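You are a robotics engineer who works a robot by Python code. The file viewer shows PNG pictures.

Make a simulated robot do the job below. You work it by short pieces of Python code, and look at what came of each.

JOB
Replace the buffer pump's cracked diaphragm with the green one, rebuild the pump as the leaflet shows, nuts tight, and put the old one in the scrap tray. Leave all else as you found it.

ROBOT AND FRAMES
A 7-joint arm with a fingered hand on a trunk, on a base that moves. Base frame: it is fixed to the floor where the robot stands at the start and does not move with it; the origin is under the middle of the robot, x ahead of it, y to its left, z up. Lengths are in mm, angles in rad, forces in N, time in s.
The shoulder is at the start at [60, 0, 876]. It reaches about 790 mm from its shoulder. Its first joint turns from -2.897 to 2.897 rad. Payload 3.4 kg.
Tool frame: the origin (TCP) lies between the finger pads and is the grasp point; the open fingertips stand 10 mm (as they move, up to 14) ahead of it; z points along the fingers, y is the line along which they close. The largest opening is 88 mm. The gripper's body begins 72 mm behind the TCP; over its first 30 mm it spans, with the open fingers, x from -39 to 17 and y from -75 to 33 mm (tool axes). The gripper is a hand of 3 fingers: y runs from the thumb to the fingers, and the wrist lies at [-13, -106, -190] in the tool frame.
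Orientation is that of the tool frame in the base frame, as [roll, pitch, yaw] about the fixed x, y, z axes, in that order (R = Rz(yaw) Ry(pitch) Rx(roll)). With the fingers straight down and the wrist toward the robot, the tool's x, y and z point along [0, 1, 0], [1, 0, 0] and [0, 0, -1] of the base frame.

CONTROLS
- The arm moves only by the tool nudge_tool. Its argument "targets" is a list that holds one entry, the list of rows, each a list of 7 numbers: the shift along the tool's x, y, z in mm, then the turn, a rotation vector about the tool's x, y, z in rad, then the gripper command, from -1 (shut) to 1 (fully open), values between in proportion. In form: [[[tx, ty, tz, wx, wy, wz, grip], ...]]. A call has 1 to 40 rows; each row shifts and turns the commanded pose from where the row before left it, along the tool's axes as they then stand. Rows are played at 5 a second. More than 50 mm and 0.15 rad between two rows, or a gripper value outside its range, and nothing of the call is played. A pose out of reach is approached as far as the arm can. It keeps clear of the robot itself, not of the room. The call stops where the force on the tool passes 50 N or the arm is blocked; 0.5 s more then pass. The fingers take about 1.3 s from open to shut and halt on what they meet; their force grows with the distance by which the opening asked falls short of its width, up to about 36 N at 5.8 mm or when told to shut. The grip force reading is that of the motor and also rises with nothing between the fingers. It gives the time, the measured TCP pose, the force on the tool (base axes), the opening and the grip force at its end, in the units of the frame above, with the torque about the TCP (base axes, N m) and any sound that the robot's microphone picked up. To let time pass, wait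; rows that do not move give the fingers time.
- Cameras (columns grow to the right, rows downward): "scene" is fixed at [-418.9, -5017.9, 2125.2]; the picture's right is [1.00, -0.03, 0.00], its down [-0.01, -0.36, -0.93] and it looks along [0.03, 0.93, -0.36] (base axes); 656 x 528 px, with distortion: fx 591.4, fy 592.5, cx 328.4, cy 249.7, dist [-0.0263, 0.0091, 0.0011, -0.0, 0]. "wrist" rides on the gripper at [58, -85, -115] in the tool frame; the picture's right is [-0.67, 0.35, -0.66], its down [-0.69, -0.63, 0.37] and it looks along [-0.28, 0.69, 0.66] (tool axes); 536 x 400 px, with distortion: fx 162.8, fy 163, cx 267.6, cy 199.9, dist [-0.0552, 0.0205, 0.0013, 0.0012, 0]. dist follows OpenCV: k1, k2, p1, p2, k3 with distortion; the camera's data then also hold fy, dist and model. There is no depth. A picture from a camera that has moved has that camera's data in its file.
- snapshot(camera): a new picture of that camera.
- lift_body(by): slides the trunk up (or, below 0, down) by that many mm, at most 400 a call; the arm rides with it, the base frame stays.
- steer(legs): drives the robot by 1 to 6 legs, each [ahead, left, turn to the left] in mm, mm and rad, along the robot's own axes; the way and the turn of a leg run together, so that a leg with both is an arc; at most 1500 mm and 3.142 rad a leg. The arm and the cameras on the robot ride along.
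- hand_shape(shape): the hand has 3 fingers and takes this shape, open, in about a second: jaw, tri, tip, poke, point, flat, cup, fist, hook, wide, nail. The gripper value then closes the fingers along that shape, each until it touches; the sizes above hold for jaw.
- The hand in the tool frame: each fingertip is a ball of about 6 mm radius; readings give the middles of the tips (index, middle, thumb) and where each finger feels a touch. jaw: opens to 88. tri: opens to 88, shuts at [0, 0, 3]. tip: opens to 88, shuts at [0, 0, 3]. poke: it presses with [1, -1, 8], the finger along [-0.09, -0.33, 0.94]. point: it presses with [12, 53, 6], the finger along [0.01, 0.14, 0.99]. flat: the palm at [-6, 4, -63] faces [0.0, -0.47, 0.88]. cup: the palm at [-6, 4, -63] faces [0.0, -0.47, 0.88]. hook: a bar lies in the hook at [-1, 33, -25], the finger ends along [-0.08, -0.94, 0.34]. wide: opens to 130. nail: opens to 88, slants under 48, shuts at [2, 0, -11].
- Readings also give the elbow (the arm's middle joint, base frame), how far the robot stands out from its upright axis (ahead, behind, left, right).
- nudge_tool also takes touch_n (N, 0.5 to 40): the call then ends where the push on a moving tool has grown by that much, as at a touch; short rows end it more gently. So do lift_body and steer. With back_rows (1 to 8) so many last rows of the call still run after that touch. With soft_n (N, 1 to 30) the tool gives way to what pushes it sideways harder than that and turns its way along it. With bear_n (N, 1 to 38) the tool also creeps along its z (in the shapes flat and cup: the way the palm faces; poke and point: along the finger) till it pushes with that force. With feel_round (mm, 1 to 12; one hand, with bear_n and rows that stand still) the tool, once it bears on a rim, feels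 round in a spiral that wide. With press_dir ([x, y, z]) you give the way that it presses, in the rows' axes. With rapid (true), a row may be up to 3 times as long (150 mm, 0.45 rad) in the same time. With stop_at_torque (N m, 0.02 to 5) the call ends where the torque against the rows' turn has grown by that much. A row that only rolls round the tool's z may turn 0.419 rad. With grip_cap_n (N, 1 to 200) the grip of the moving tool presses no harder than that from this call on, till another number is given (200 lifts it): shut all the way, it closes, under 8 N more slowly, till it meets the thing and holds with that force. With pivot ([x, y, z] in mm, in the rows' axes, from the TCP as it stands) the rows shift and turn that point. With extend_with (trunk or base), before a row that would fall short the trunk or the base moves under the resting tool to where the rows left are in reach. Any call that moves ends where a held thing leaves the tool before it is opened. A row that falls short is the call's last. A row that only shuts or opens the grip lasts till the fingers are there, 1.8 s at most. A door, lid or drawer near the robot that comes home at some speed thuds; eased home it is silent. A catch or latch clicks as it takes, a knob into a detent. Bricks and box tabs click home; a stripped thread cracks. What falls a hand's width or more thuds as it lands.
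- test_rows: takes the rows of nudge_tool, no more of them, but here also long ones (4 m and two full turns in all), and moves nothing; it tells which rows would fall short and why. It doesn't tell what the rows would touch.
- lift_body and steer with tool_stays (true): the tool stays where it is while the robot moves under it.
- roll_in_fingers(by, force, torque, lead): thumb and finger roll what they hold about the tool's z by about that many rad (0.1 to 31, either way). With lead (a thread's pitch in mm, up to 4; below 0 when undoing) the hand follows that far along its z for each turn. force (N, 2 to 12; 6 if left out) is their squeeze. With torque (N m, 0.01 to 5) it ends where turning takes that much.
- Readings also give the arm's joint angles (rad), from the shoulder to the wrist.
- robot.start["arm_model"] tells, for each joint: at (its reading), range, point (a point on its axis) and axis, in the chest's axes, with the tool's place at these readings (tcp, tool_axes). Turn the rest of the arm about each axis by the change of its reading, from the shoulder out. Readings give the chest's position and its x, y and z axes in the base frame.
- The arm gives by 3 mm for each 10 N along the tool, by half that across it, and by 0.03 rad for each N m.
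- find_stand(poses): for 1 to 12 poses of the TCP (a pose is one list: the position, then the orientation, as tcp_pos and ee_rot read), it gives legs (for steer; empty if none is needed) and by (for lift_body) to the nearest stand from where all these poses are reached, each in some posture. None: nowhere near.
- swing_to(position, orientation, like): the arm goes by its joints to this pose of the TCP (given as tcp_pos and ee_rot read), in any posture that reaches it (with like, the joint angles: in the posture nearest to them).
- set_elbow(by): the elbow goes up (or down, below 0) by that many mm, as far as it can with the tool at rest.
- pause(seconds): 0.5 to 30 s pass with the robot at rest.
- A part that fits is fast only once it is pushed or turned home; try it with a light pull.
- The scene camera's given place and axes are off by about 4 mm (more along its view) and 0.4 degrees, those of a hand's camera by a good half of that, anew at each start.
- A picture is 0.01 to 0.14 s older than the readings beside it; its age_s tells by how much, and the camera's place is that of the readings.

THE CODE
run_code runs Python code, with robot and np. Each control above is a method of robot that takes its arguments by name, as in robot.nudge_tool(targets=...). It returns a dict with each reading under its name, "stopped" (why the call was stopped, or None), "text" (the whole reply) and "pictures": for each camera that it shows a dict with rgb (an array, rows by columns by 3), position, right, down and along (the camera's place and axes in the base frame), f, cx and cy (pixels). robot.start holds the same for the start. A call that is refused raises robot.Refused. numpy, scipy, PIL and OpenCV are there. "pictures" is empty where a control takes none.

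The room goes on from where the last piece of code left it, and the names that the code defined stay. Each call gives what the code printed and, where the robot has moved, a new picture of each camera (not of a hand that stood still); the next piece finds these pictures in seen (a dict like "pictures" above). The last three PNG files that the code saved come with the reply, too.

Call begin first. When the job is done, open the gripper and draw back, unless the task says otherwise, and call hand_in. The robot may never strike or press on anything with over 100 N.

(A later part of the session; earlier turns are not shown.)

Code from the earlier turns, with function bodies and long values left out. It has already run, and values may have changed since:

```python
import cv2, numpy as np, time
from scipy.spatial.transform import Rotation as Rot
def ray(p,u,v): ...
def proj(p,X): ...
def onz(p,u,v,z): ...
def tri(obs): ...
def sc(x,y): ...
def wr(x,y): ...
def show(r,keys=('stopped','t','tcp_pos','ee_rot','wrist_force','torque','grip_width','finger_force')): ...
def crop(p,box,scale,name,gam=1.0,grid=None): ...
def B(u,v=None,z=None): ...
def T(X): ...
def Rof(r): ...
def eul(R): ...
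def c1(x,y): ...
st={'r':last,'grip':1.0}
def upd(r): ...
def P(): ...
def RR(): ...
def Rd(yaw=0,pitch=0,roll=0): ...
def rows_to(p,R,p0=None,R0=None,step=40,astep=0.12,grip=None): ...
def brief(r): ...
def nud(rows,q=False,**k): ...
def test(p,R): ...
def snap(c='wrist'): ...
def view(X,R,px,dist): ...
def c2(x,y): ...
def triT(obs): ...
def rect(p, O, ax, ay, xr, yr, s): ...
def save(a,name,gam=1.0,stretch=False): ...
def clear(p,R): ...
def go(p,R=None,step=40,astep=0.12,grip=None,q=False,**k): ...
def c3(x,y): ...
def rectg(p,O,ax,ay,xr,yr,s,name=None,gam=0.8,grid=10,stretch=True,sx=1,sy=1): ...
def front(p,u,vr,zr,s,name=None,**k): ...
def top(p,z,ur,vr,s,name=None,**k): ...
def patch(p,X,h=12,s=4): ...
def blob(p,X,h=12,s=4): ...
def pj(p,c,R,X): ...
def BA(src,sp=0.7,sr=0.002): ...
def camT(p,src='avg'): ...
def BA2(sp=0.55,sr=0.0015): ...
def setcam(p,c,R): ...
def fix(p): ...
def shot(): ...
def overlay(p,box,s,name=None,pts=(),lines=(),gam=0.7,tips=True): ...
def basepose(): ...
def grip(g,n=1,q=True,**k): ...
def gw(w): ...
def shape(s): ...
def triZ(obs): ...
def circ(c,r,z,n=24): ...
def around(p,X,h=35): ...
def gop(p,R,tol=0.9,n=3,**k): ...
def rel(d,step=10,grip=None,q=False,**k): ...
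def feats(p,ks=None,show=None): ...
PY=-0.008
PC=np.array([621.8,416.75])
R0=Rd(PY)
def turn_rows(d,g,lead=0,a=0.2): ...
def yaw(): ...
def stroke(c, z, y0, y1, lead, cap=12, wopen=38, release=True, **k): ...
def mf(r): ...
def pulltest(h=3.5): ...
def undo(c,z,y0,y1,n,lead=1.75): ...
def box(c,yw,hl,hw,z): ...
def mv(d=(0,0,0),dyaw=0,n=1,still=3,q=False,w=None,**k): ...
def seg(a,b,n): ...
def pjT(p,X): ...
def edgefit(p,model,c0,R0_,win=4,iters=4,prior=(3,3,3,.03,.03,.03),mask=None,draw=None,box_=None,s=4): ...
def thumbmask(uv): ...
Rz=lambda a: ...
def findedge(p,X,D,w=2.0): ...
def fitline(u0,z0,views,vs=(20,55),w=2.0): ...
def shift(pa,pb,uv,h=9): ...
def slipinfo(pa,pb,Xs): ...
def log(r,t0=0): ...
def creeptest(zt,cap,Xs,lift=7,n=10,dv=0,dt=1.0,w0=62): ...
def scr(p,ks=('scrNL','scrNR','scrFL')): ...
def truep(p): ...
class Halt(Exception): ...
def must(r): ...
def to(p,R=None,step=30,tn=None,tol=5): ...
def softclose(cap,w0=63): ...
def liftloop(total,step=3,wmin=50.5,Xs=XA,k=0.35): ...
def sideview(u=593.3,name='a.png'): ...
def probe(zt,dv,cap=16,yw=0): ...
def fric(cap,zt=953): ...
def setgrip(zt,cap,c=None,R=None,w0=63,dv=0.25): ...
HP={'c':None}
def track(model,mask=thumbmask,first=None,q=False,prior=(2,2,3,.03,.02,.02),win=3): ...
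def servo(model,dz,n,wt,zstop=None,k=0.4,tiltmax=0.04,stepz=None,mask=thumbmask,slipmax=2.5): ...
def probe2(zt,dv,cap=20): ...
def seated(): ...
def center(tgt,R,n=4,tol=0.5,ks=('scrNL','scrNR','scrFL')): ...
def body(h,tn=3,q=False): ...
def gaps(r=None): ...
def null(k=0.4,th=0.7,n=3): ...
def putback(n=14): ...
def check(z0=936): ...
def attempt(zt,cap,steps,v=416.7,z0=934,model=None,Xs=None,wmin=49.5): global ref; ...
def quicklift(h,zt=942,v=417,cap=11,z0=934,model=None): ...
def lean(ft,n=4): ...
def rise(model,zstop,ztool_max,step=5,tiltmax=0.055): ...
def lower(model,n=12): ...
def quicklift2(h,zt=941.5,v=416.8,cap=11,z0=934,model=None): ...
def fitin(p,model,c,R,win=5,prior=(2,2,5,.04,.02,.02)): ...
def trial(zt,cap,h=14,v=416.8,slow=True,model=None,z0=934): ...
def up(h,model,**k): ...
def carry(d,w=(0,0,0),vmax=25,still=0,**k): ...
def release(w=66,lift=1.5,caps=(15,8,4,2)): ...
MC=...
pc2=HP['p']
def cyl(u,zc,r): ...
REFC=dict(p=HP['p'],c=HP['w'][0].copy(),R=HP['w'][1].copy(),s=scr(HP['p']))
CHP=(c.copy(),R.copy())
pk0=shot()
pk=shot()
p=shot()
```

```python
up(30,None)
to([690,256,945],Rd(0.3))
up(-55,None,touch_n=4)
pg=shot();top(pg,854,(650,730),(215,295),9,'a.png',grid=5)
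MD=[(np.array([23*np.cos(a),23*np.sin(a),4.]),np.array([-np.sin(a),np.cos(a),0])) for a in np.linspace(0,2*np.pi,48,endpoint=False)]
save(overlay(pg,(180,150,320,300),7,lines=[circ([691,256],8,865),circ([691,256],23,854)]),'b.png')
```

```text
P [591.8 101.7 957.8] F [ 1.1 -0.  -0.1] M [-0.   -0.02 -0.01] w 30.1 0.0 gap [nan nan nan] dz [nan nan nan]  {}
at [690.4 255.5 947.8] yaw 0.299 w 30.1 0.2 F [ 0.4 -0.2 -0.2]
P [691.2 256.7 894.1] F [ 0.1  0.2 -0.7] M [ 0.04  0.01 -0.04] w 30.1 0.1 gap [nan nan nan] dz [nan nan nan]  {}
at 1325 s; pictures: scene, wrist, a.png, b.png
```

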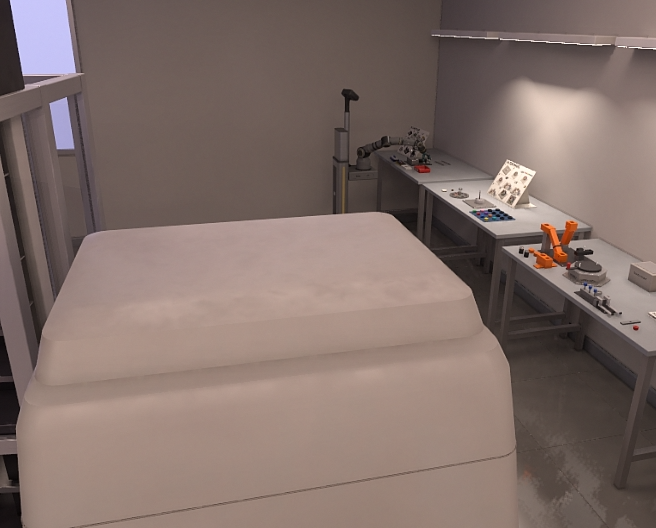

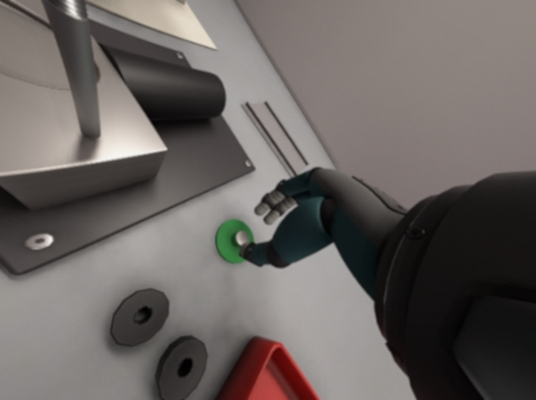

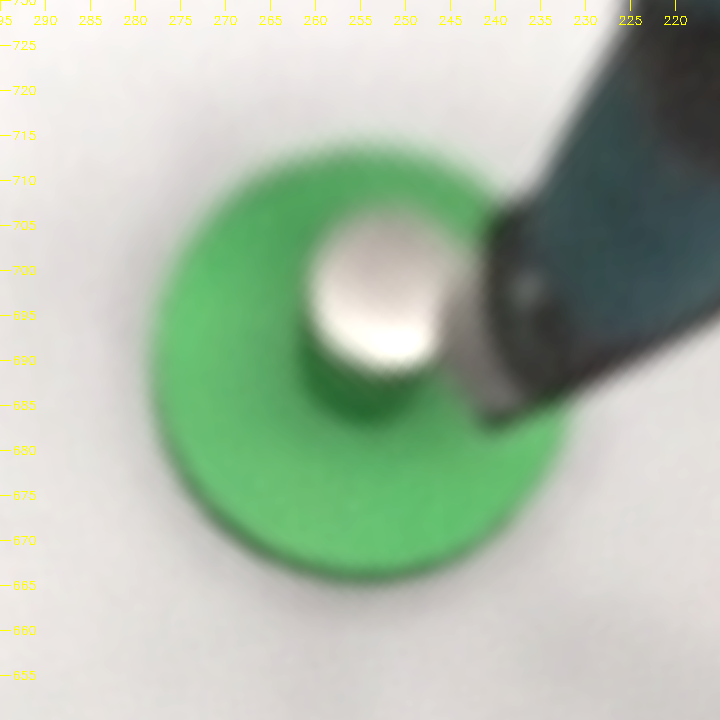

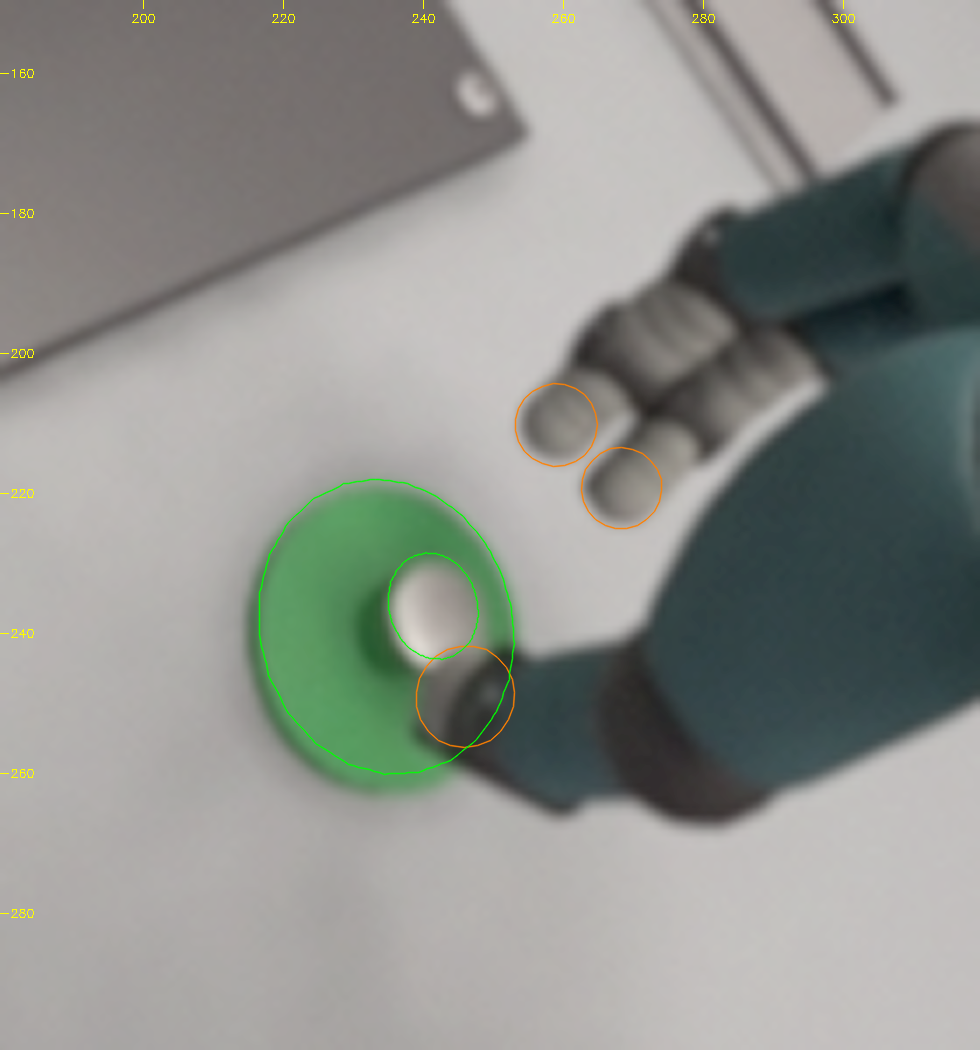

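```python
mv([-1.5,-2,0],still=1)
up(-20,None,touch_n=4)
pg=shot();top(pg,865,(670,710),(235,275),14,'a.png',grid=5);print(P())
up(-10,None,touch_n=2.5)
pg=shot();top(pg,865,(670,710),(235,275),14,'b.png',grid=5);print(P())
```

```text
P [689.9 253.9 893.8] yaw 0.297 z [-0.001 -0.   ] F [-0.5 -0.6  0.2] M [ 0.02 -0.02  0.  ] w 30.1 0.1 {} 
P [689.6 254.6 873.3] F [-0.2 -1.1  0.2] M [ 0.02 -0.    0.02] w 30.1 0.1 gap [nan nan nan] dz [nan nan nan]  {}
[689.631 254.634 873.3  ]
P [689.5 254.5 864.4] F [-0.6 -0.8  0.1] M [-0.03 -0.03 -0.01] w 30.1 0.1 gap [nan nan nan] dz [nan nan nan]  {}
[689.492 254.459 864.4  ]
at 1328 s; pictures: scene, wrist, a.png, b.png
```

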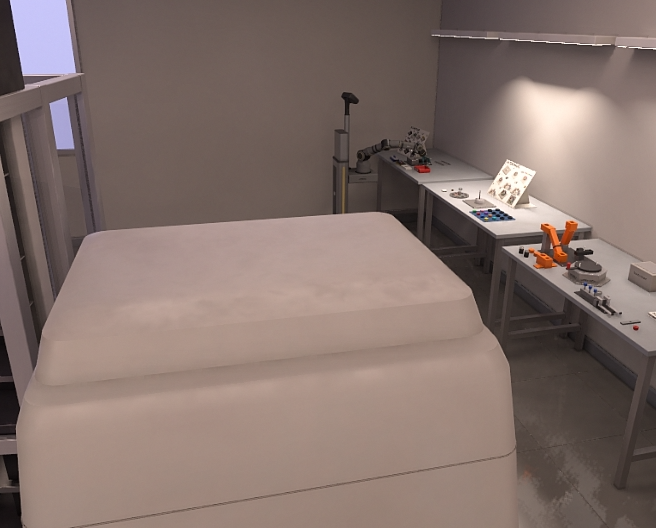

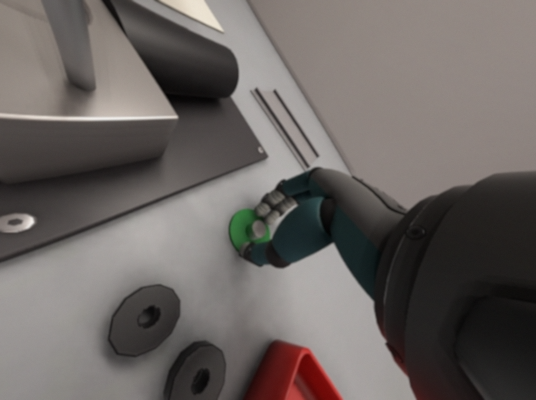

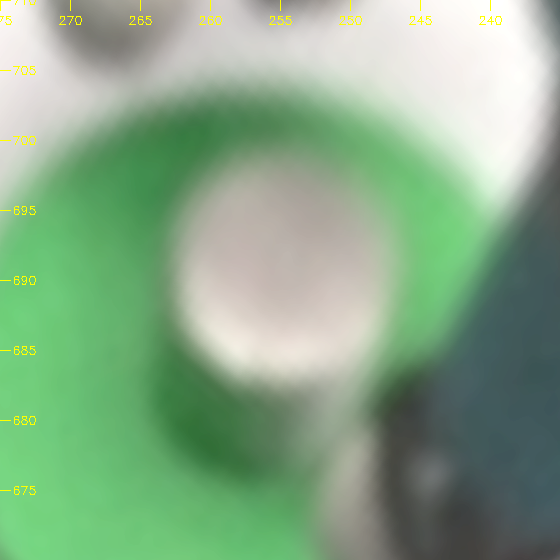

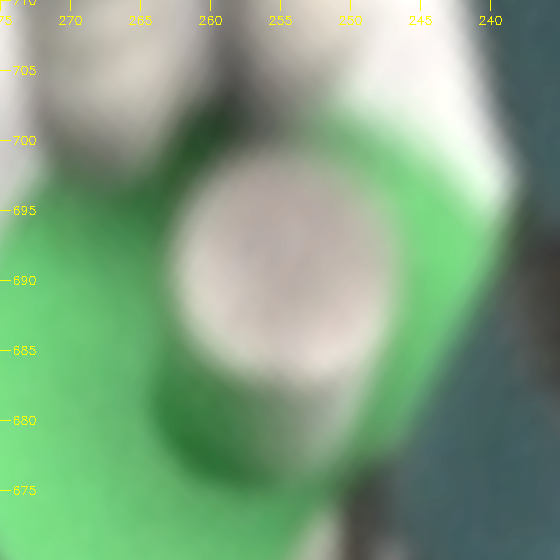

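```python
must(grip(-1,4,grip_cap_n=5));must(grip(-1,3,grip_cap_n=8));log(st['r'])
def dmask(uv):
    poly=np.array([[243,250],[243,232],[250,228],[249,205],[300,160],[536,150],[536,400],[290,275],[255,262]],np.float32)
    return np.array([cv2.pointPolygonTest(poly,(float(a),float(b)),False)>=0 for a,b in uv])
up(140,None)
must(carry([PC[0]-P()[0],PC[1]-P()[1],0],w=[0,0,PY-yaw()],vmax=30))
up(-80,None)
center([PC[0],PC[1],922],R0)
pk=shot()
save(overlay(pk,(200,180,300,280),10,tips=False,lines=[circ(PC,24.5,900),circ(pk['tcp'][:2],23,pk['tcp'][2]-10.5),circ(pk['tcp'][:2],8,pk['tcp'][2]+0.5)]),'a.png')
save(overlay(pk0,(200,180,300,280),10,tips=False,lines=[circ(PC,24.5,900),circ(pk0['tcp'][:2],8,pk0['tcp'][2]+0.5)]),'b.png');print(pk0['tcp'],truep(pk0))
```

```text
t 1330.6 F [-0.3 -0.   1.6] w 10.5 7.7 [[7.2, 11.1, 3.1], [-7.0, 10.1, 4.0], [0.0, -11.4, 1.8]] [[5.0, 7.8, 3.7], [-6.0, 6.8, 4.9], [-0.2, -7.6, 2.3]]
P [ 689.3  253.6 1002.4] F [ 0.3 -0.5  0.3] M [-0.   -0.01 -0.02] w 10.5 7.4 gap [4.5 3.4 3.6] dz [0.8 0.  1.2]  {}
P [ 621.4  416.1 1002.1] yaw -0.007 F [ 1.1 -0.3  0.6] w 10.5  {}
P [620.3 417.6 924.1] F [0.4 0.4 0.1] M [0.04 0.   0.01] w 10.5 8.3 gap [3.6 3.1 4.5] dz [-0.4 -1.   0.4]  {}
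centred [621.5 417.1] 922.7 yaw -0.011
[621.268 416.726 909.741] [621.268 416.461]
at 1340 s; pictures: scene, wrist, a.png, b.png
```

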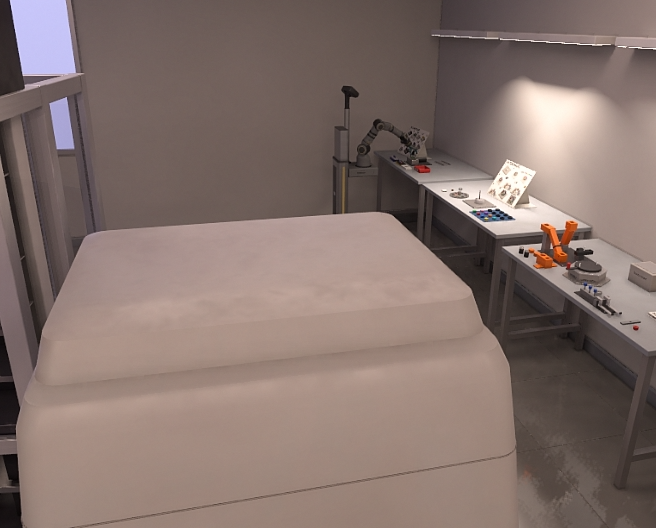

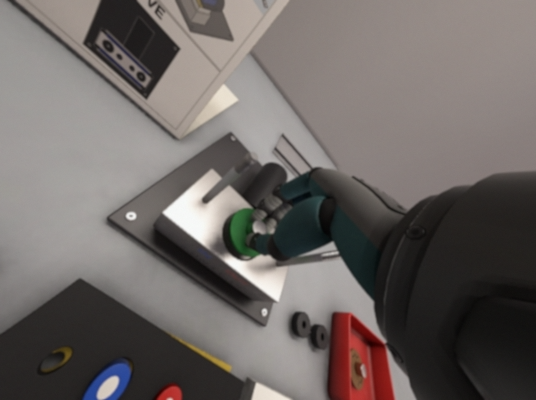

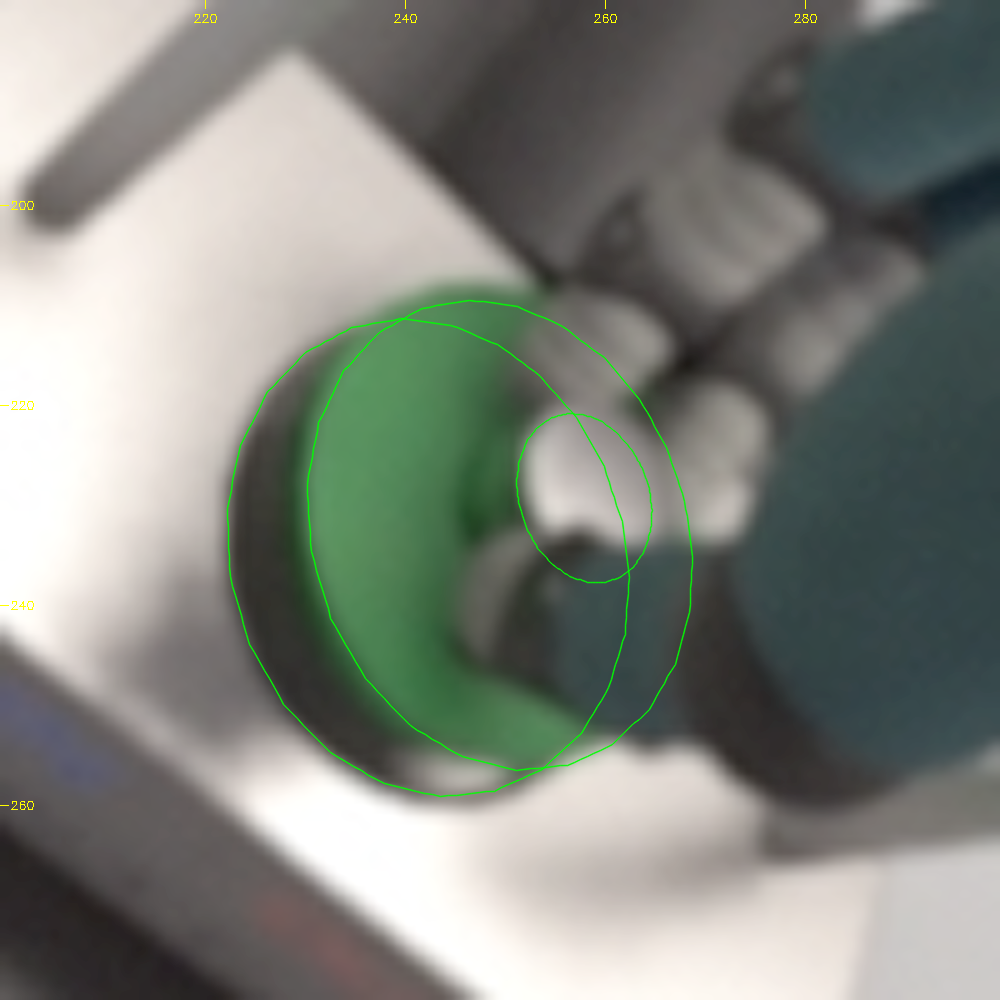

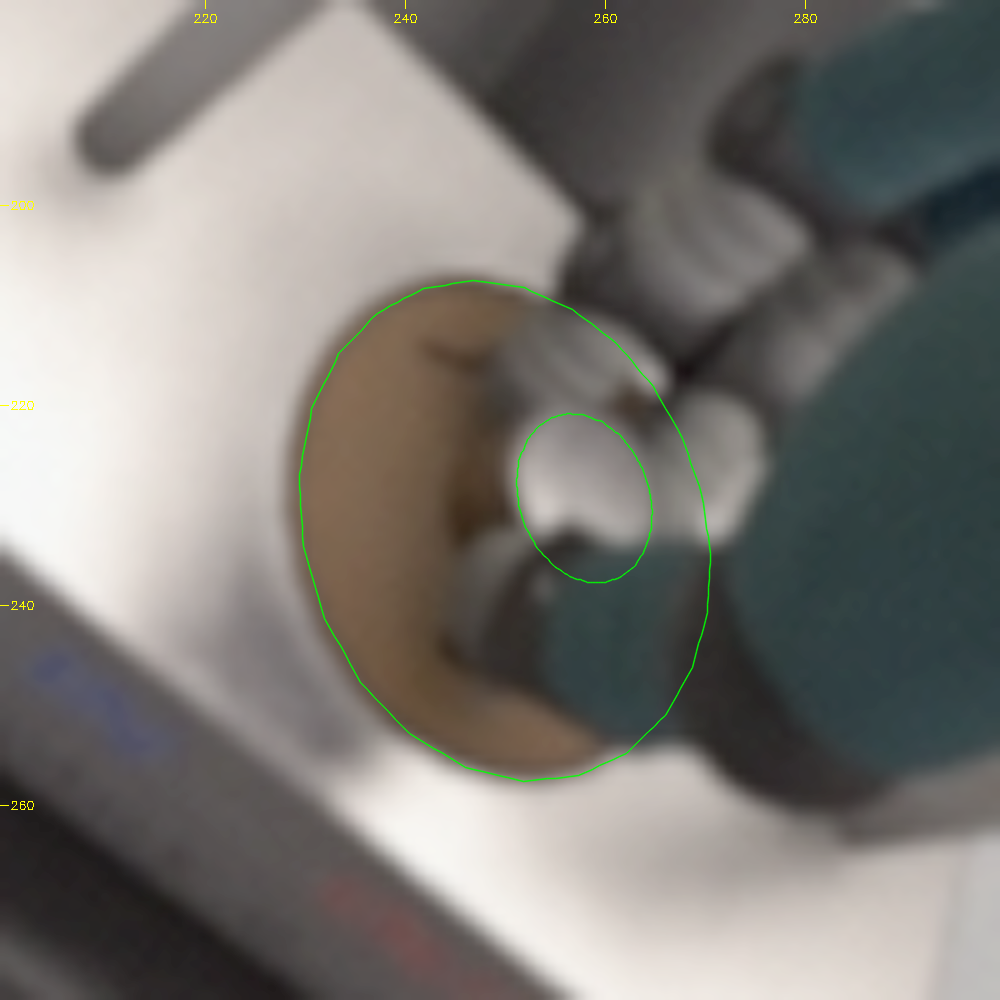

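```python
up(-15,None,touch_n=2.5)
r=upd(robot.pause(seconds=0.5));print(mf(r),P())
pk=shot();print(truep(pk))
save(overlay(pk,(200,180,300,280),10,tips=False,lines=[circ(PC+scr(pk),25,900)]),'a.png')
```

```text
STOP P [621.4 417.4 909.1] F [ 0.9 -0.7  1.6] M [-0.02  0.02  0.  ] w 10.5 8.1 gap [3.6 2.3 2.8] dz [-0.2  1.2  2.2] the force on the tool changed by as much as was asked; the commanded pose is now the measured one {}
[ 0.333 -0.695  1.48 ] [621.37 417.44 909.1 ]
[621.845 417.424]
at 1342 s; pictures: scene, wrist, a.png
```

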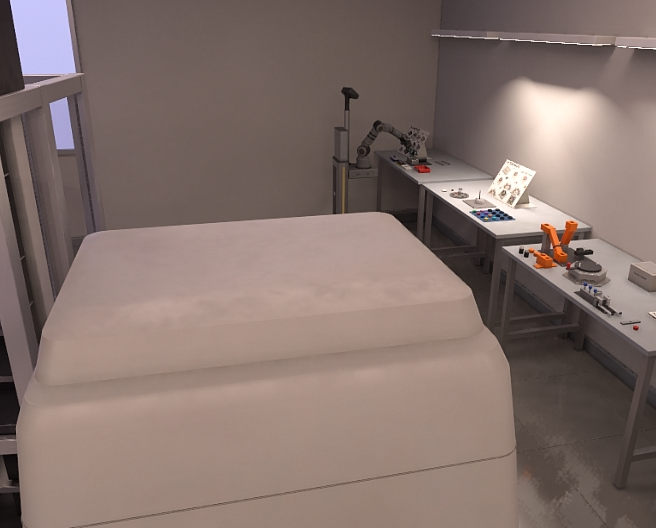

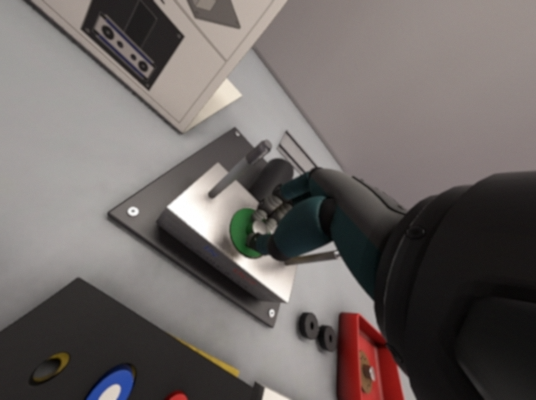

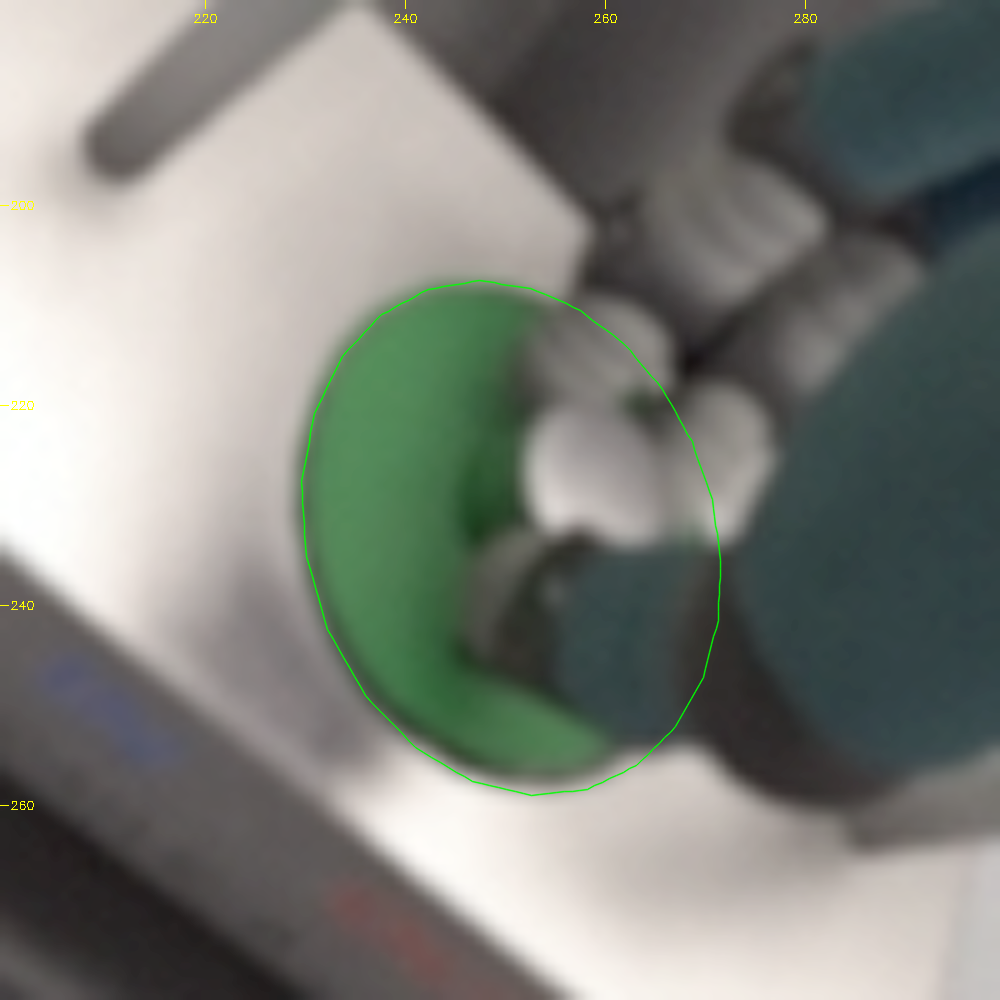

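```python
must(grip(-1,2,grip_cap_n=3))
R=RR();must(nud([[*map(float,R.T@np.array([0,0,0.5])),0,0,0,gw(w)] for w in (16,20,24,28)]+[[0,0,0,0,0,0,gw(28)]],q=True))
up(12,None)
pk=shot()
save(overlay(pk,(200,180,300,280),10,tips=False,lines=[circ(PC+scr(pk),25,900),circ(PC+scr(pk),8,911)]),'a.png')
up(82,None)
to([590,400,1010],Rd(-0.3))
pd3=shot();top(pd3,900,(575,670),(340,495),6,'b.png');print(scr(pd3))
```

```text
P [622.5 416.6 923.4] F [ 0.3 -0.1  0.5] M [ 0.01 -0.01  0.  ] w 26.8 0.1 gap [nan nan nan] dz [nan nan nan]  {}
P [ 623.2  415.  1006.8] F [ 0.2 -1.2 -0.2] M [-0.02 -0.01 -0.03] w 26.8 0.2 gap [nan nan nan] dz [nan nan nan]  {}
at [ 588.6  400.5 1009.5] yaw -0.299 w 26.8 0.2 F [-1.   0.1 -0.5]
[-0.206 -0.433]
at 1349 s; pictures: scene, wrist, a.png, b.png
```

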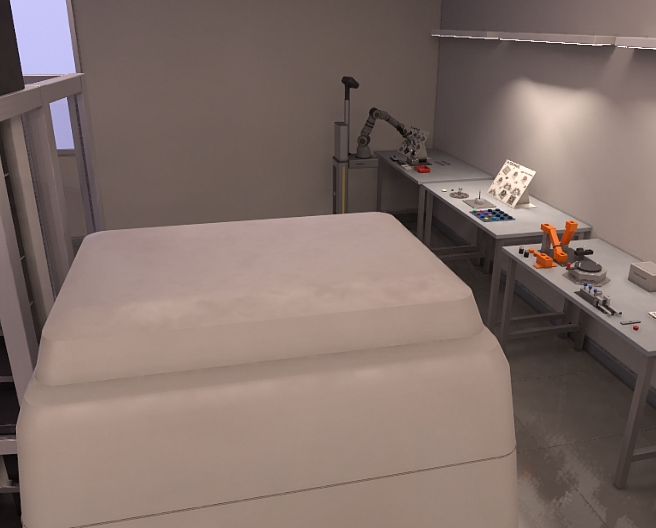

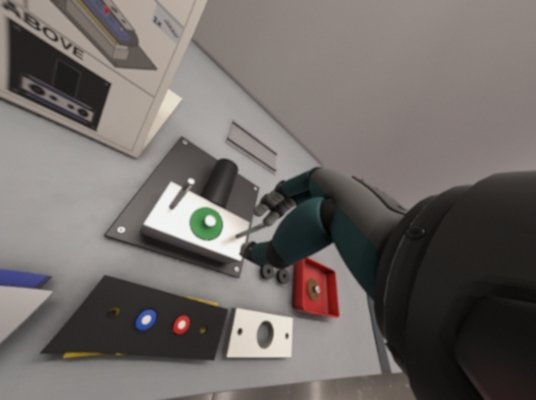

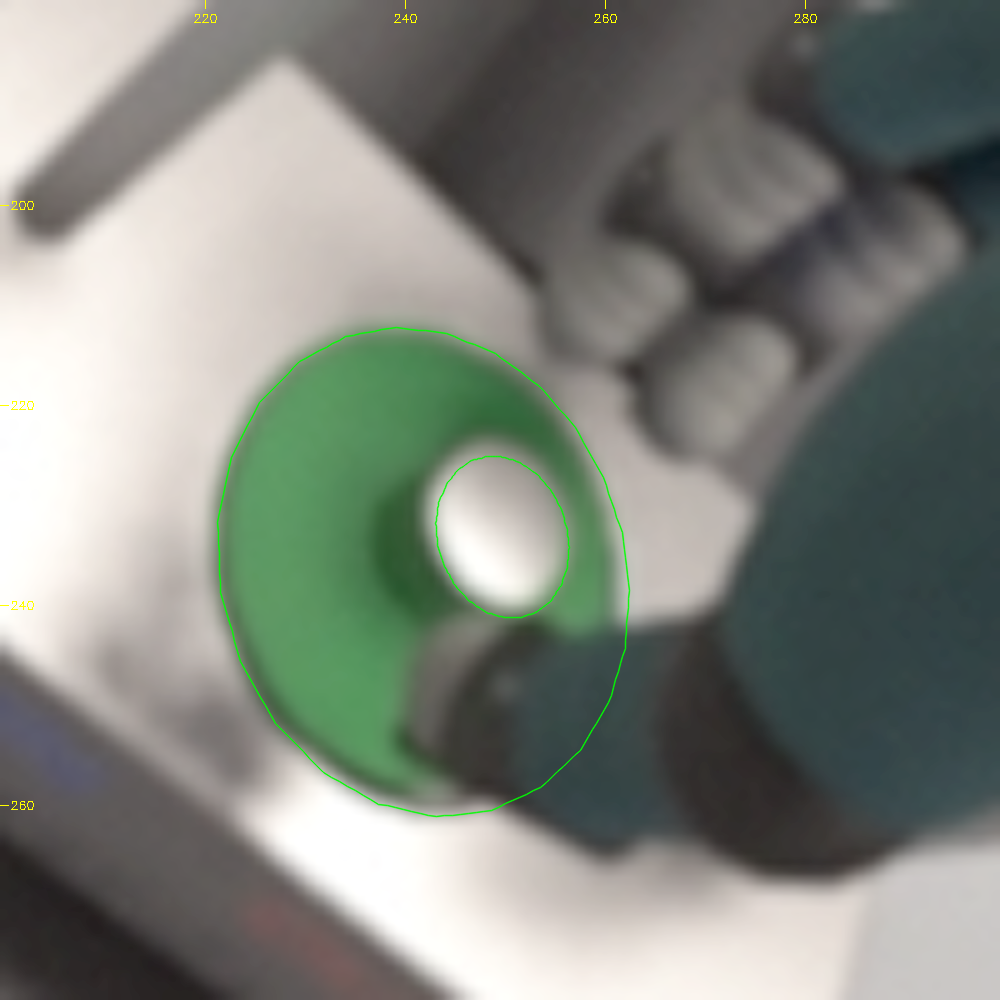

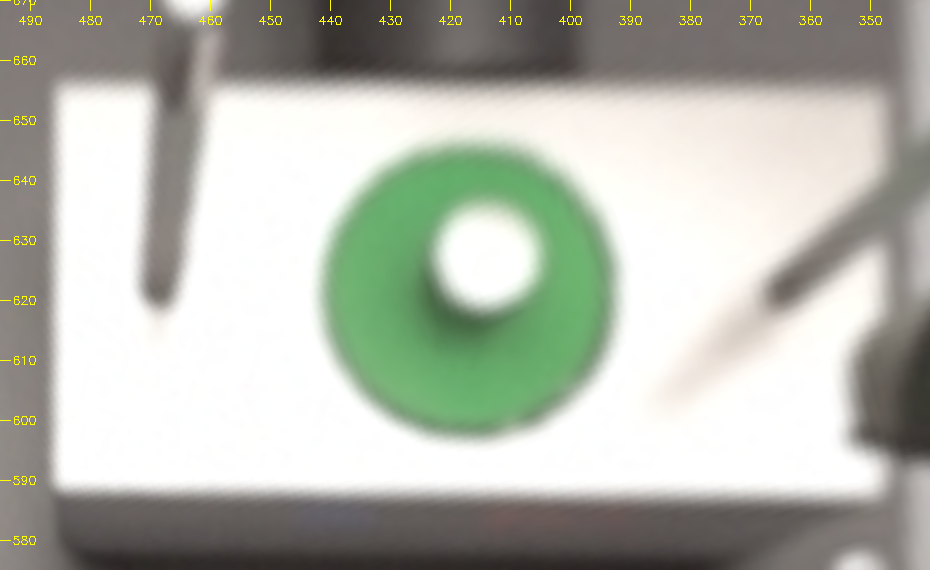

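```python
def yawof(R): return np.arctan2(R[1,0],R[0,0])
def lineup(model,c,Rm,xy,z,n=5,dy=0.0,tol=0.5):
    c,Rm=track(model,first=(np.array(c),Rm),win=4)
    for i in range(n):
        Rt=Rd(yawof(Rm)+dy);tg=c-Rt@np.array([xy[0],xy[1],0]);tg[2]=z
        e=tg-HP['p']['tcp'];w=Rot.from_matrix(Rt@RR().T).as_rotvec()
        if np.linalg.norm(e[:2])<tol and abs(e[2])<1.2 and np.linalg.norm(w)<0.008: break
        must(mv(0.75*e,w=0.65*w,still=1,q=True,touch_n=4))
        c,Rm=track(model,first=(c,Rm),q=(i<n-1))
    print('lined',HP['c'].round(1),Rot.from_matrix(Rd(0)@HP['R']).as_rotvec().round(3),P().round(1))
    return c,Rm
must(grip(gw(68),3))
to([497,251,1005],Rd(-0.007))
up(-115,None)
c,Rm=lineup(MC,CHP[0],CHP[1],(1.2,-1.5),885)
save(HP['a'],'a.png')
```

```text
at [ 497.3  249.9 1007.3] yaw -0.005 w 68.9 0.0 F [0.4 0.2 0.5]
P [497.1 248.6 891.3] F [1.1 0.1 0.1] M [0.03 0.01 0.02] w 68.9 0.0 gap [nan nan nan] dz [nan nan nan]  {}
   plate [-126.2 -164.5  852.6] [ 0.004  0.023 -0.004] | in tool [ 2.5 -2.3 39.1] [0.001 0.024 0.004] rms 0.03
lined [ 1.6 -1.4 33.2] [ 0.013  0.024 -0.003] [497.7 250.2 885.8]
at 1355 s; pictures: scene, wrist, a.png
```

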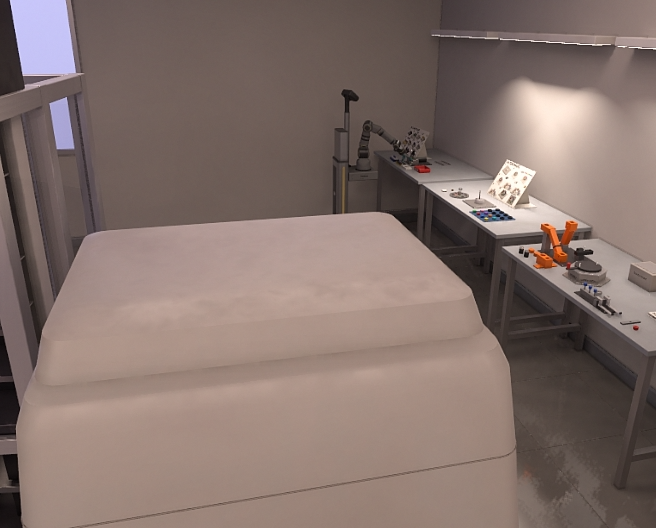

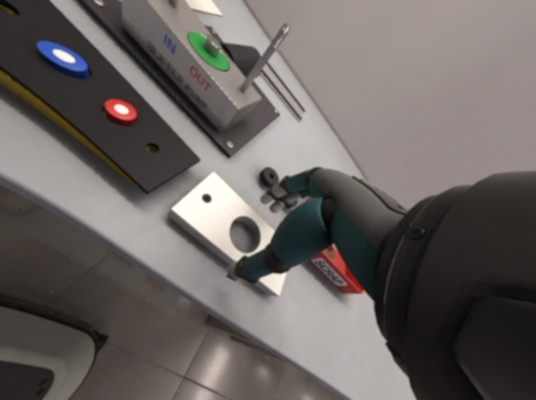

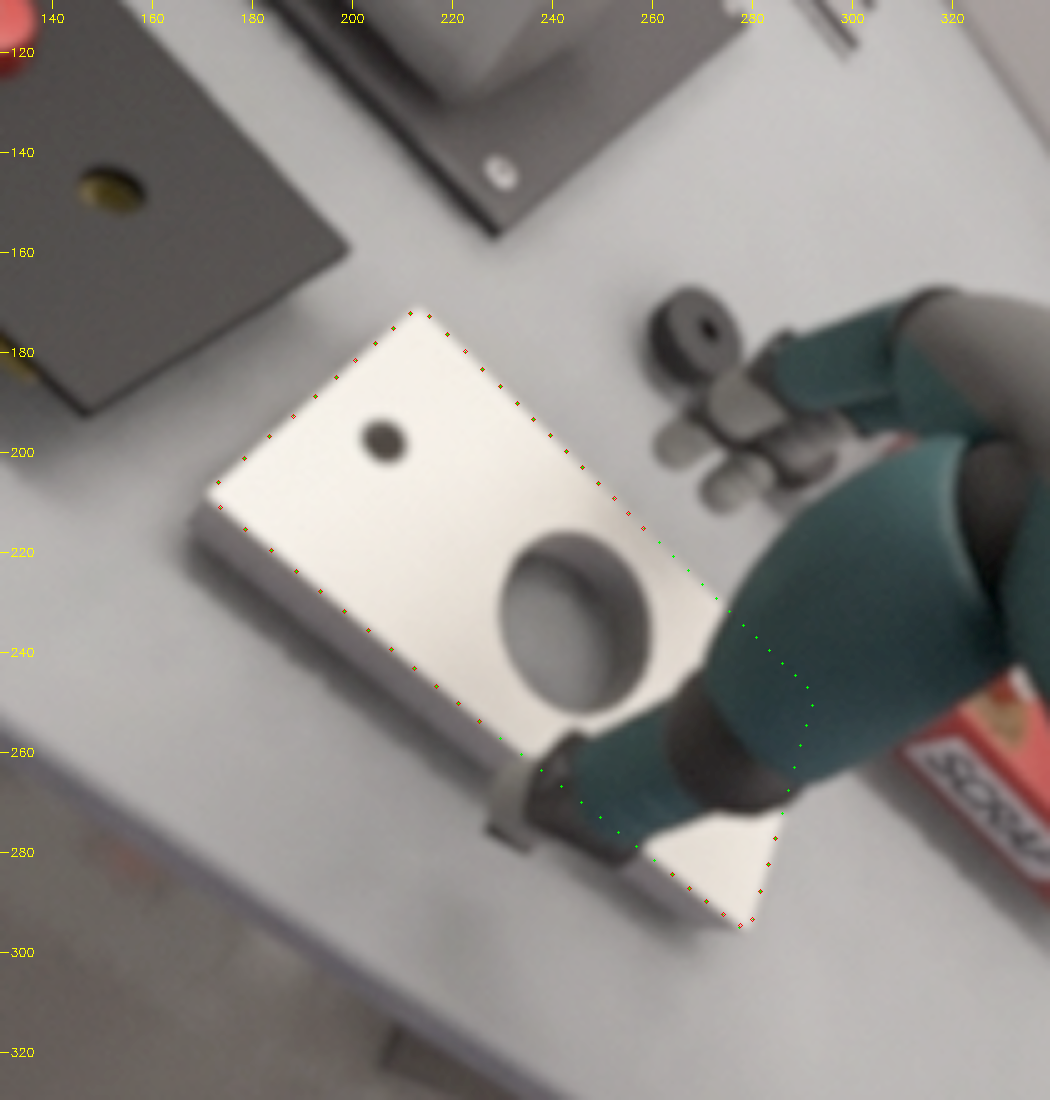

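```python
up(862.8-P()[2],None,touch_n=3)
c,Rm=track(MC,first=(c,Rm))
softclose(18)
null(k=0.35,th=0.9,n=2)
c,Rm=track(MC,first=(c,Rm))
up(12,MC)
save(HP['a'],'a.png');print(st['r']['trunk travel left (down, up)'])
```

```text
P [497.3 250.8 862.9] F [-0.5  0.3 -0.6] M [0.02 0.01 0.01] w 68.9 0.0 gap [nan nan nan] dz [nan nan nan]  {}
   plate [-125.5 -164.6  851.5] [ 0.001  0.017 -0.004] | in tool [ 1.2 -1.4 11.1] [ 0.007  0.017 -0.005] rms 0.03
t 1363.9 F [-0.3 -0.1  0.2] w 51.7 17.2 [[6.8, 32.1, 2.8], [-7.1, 32.0, 3.2], [0.3, -33.3, 2.9]] [[7.4, 29.2, 2.5], [-6.6, 28.8, 3.1], [1.1, -29.4, 3.1]]
   plate [-127.  -164.2  852.1] [-0.001  0.015 -0.014] | in tool [ 1.2 -2.  10.4] [ 0.004  0.014 -0.015] rms 0.05
P [497.  252.1 873.8] F [-0.3  0.1 -1.3] M [-0.03  0.06  0.  ] w 51.2 17.7 gap [3.  3.3 4.7] dz [ 0.1 -0.5  0.1]  {}
   plate [-126.9 -163.5  863.1] [ 0.     0.012 -0.015] | in tool [ 1.2 -1.9 10.6] [ 0.006  0.012 -0.016] rms 0.04
[-447.0, 143.0]
at 1365 s; pictures: scene, wrist, a.png
```

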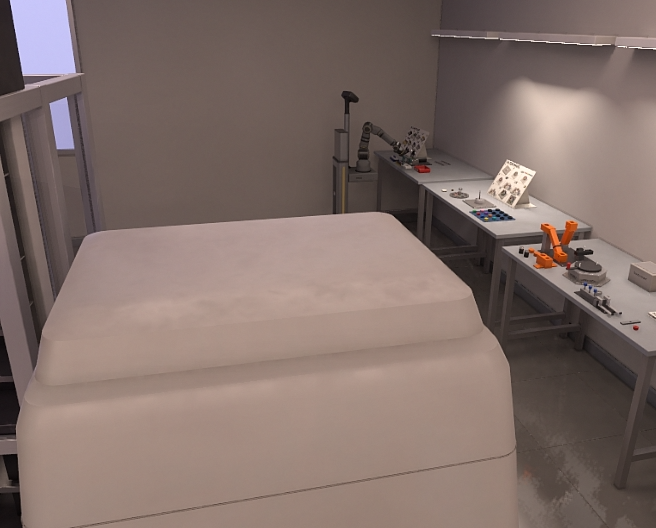

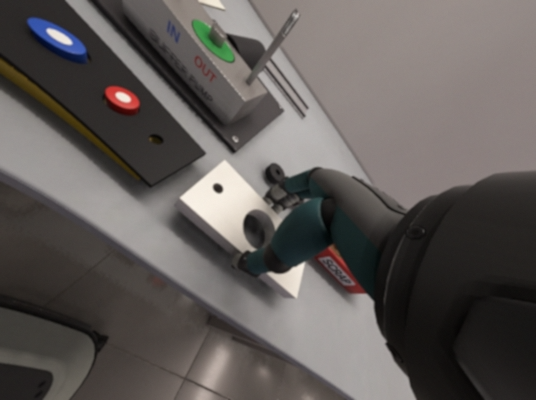

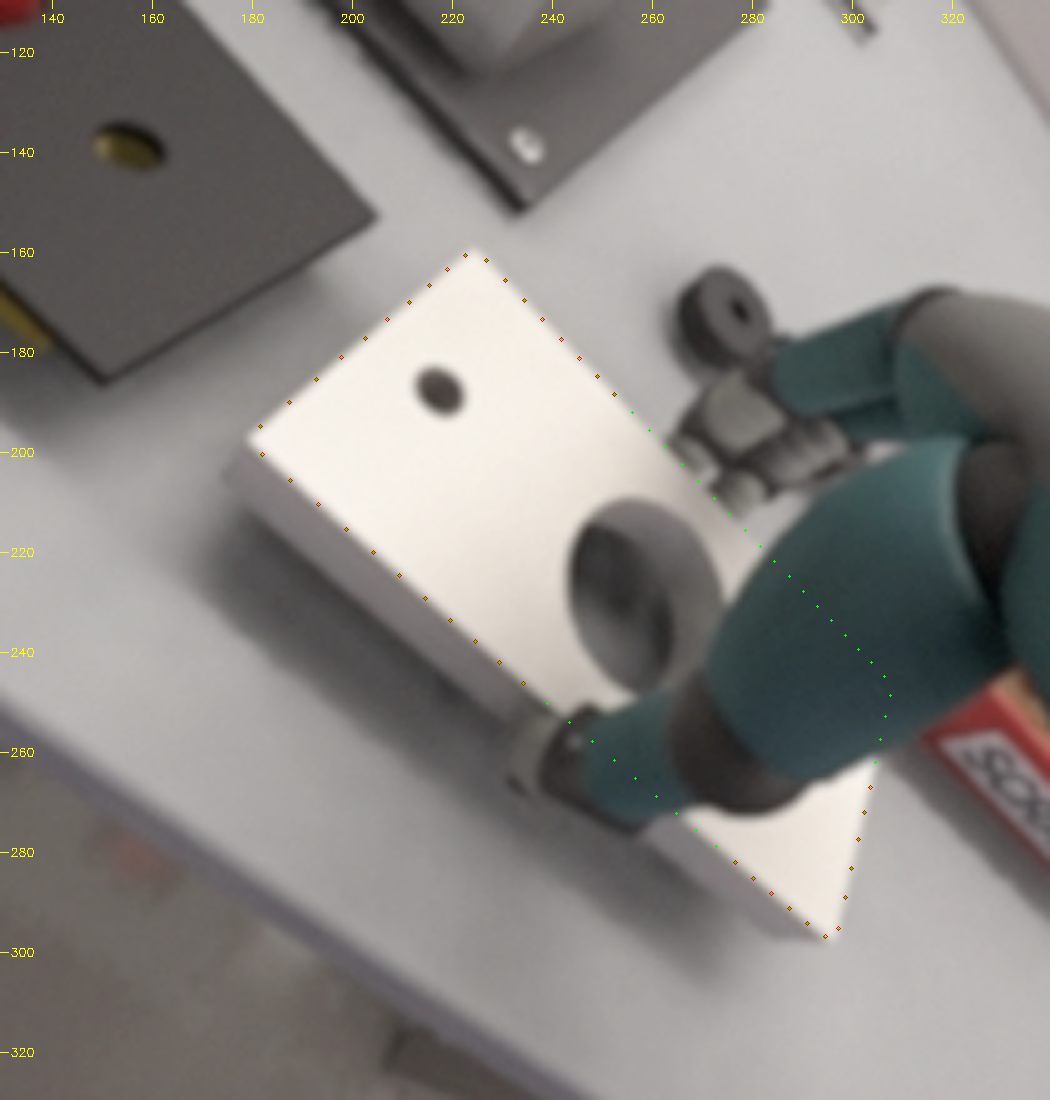

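```python
up(130,None)
must(carry([623.5-P()[0],417-P()[1],0],w=[0,0,0.005],vmax=25))
def mkC(e): return seg([-29-e,62,16],[-29-e,-62,16],26)+seg([29+e,62,16],[29+e,-62,16],26)+seg([-26,65+e,16],[26,65+e,16],10)+seg([-26,-65-e,16],[26,-65-e,16],10)
for e in (0,0.3,0.6):
    for nm,p_,z in (('seat',pc2,900),('ref',REFC['p'],991)):
        c,R,rms,a=edgefit(p_,mkC(e),[*PC,z],Rz(PY),win=3,iters=7,prior=(2,2,3,.03,.02,.02),mask=thumbmask)
        print(e,nm,(c-[*(PC+scr(p_)),0]).round(2),Rot.from_matrix(R).as_rotvec().round(3),round(rms,3),p_['tcp'][2])
c,Rm=track(MC);print(scr(HP['p']))
save(HP['a'],'a.png')
```

```text
P [ 496.7  250.4 1002.3] F [-0.5  0.  -0.8] M [-0.02  0.    0.02] w 51.2 17.7 gap [2.9 2.8 4.7] dz [0.6 0.  0.2]  {}
P [ 626.6  418.9 1003.6] yaw 0.001 F [-0.6  0.5 -1.6] w 51.1  {}
0 seat [ -0.51   2.35 901.77] [-0.027 -0.003 -0.02 ] 0.082 920.8427739182525
0 ref [ -1.1    1.46 992.  ] [ 0.     0.017 -0.009] 0.047 1004.1931389811813
0.3 seat [ -0.06   2.1  901.07] [-0.028  0.002 -0.02 ] 0.085 920.8427739182525
0.3 ref [ -0.69   1.2  991.4 ] [-0.     0.023 -0.009] 0.055 1004.1931389811813
0.6 seat [  0.38   1.86 900.4 ] [-0.029  0.008 -0.021] 0.067 920.8427739182525
0.6 ref [ -0.26   0.94 990.79] [-0.001  0.028 -0.009] 0.055 1004.1931389811813
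   plate [  2.    3.3 993.1] [ 0.001  0.016 -0.013] | in tool [ 1.3 -2.  10.5] [ 0.008  0.015 -0.015] rms 0.03
[ 0.374 -0.784]
at 1370 s; pictures: scene, wrist, a.png
```

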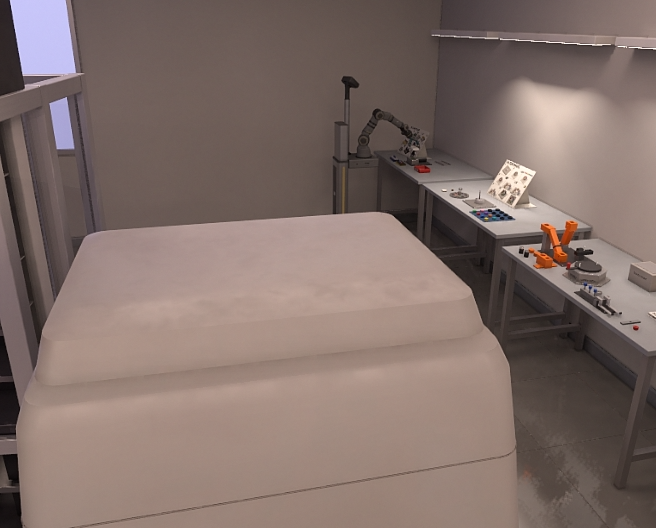

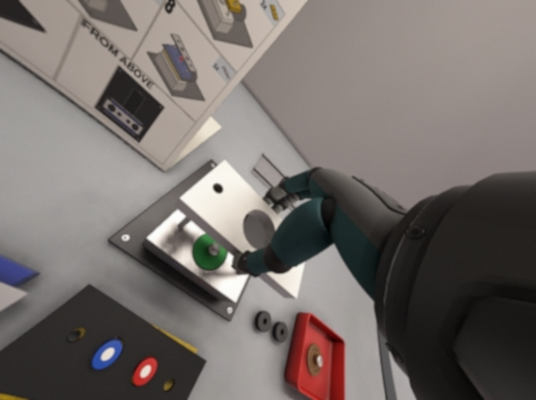

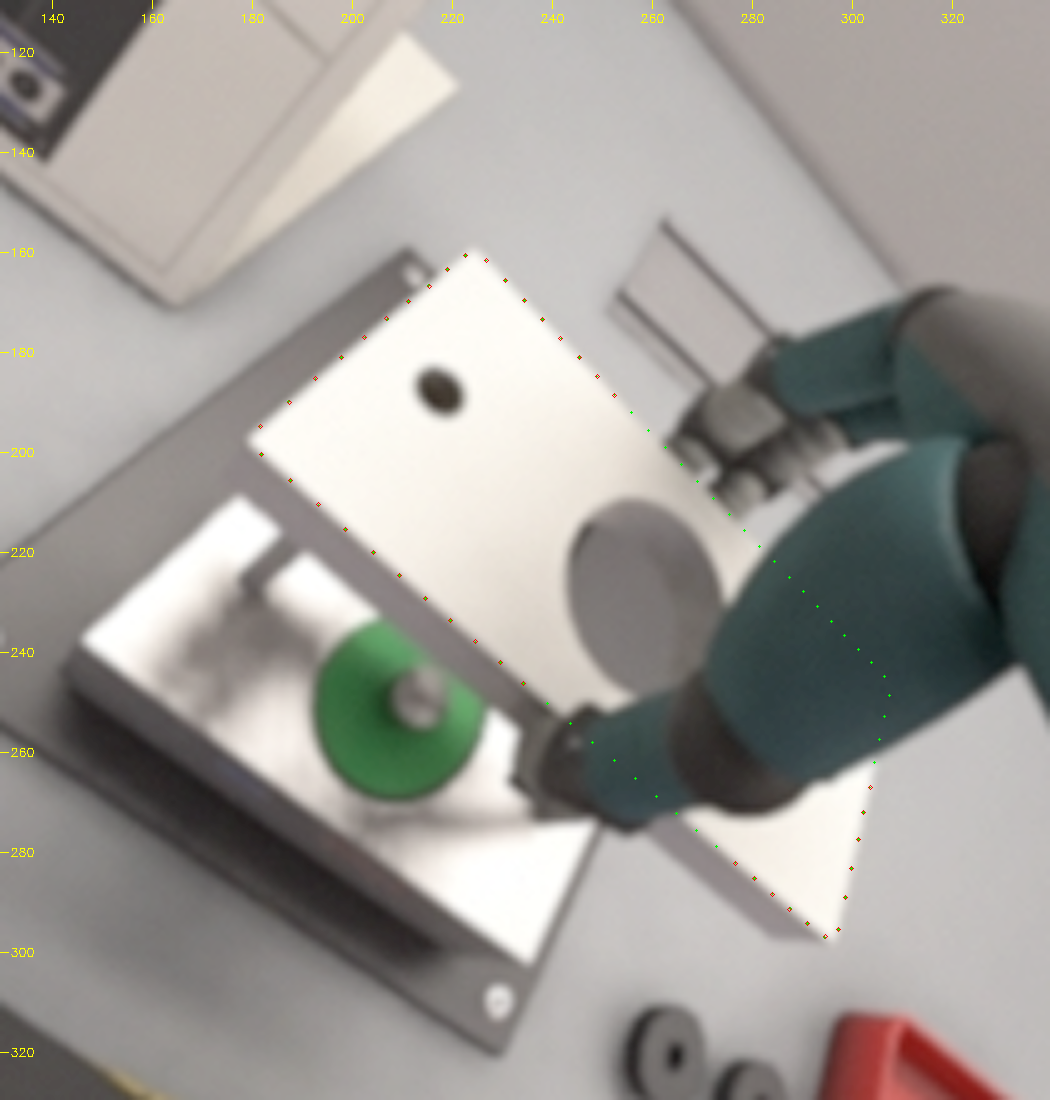

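```python
def perr(model,off,z,yt,tv,**k):
    c,Rm=track(model,q=True,**k);s=scr(HP['p'])
    e=np.r_[PC+s+off-c[:2],z-c[2]];rv=Rot.from_matrix(Rm).as_rotvec()
    w=np.array([-rv[0],0 if tv is None else tv-rv[1],yt-yawof(Rm)])
    return c,e,w
def align(model,off,z,yt=PY,tv=None,n=8,tol=0.45,wt=0.006,**k):
    for i in range(n):
        c,e,w=perr(model,np.array(off),z,yt,tv,**k)
        print('  err',e.round(2),w.round(3),'in tool',HP['c'].round(1))
        if abs(e[:2]).max()<tol and abs(w[2])<wt and abs(w[0])<0.012 and abs(e[2])<1.5: return True
        if i==n-1: break
        w2=0.7*w*(abs(w)>0.003);d=0.75*e+np.cross(w2,P()-c)
        if abs(e[2])<1.2: d[2]=0
        must(mv(d,w=w2,n=1,still=1,q=True,touch_n=3))
    return False
print(align(MC,(-0.9,0.9),983.0))
save(HP['a'],'a.png')
```

```text
err [ -2.47  -3.15 -10.11] [-0.002  0.     0.005] in tool [ 1.3 -2.  10.5]
  err [-1.16 -0.55 -3.8 ] [-0.002  0.    -0.008] in tool [ 1.2 -2.1 10.4]
  err [ 0.12 -0.09 -0.69] [ 0.002  0.    -0.011] in tool [ 0.9 -2.3 10.3]
  err [ 0.15  0.38 -0.54] [ 0.003  0.    -0.006] in tool [ 0.9 -2.3 10.3]
True
at 1372 s; pictures: scene, wrist, a.png
```

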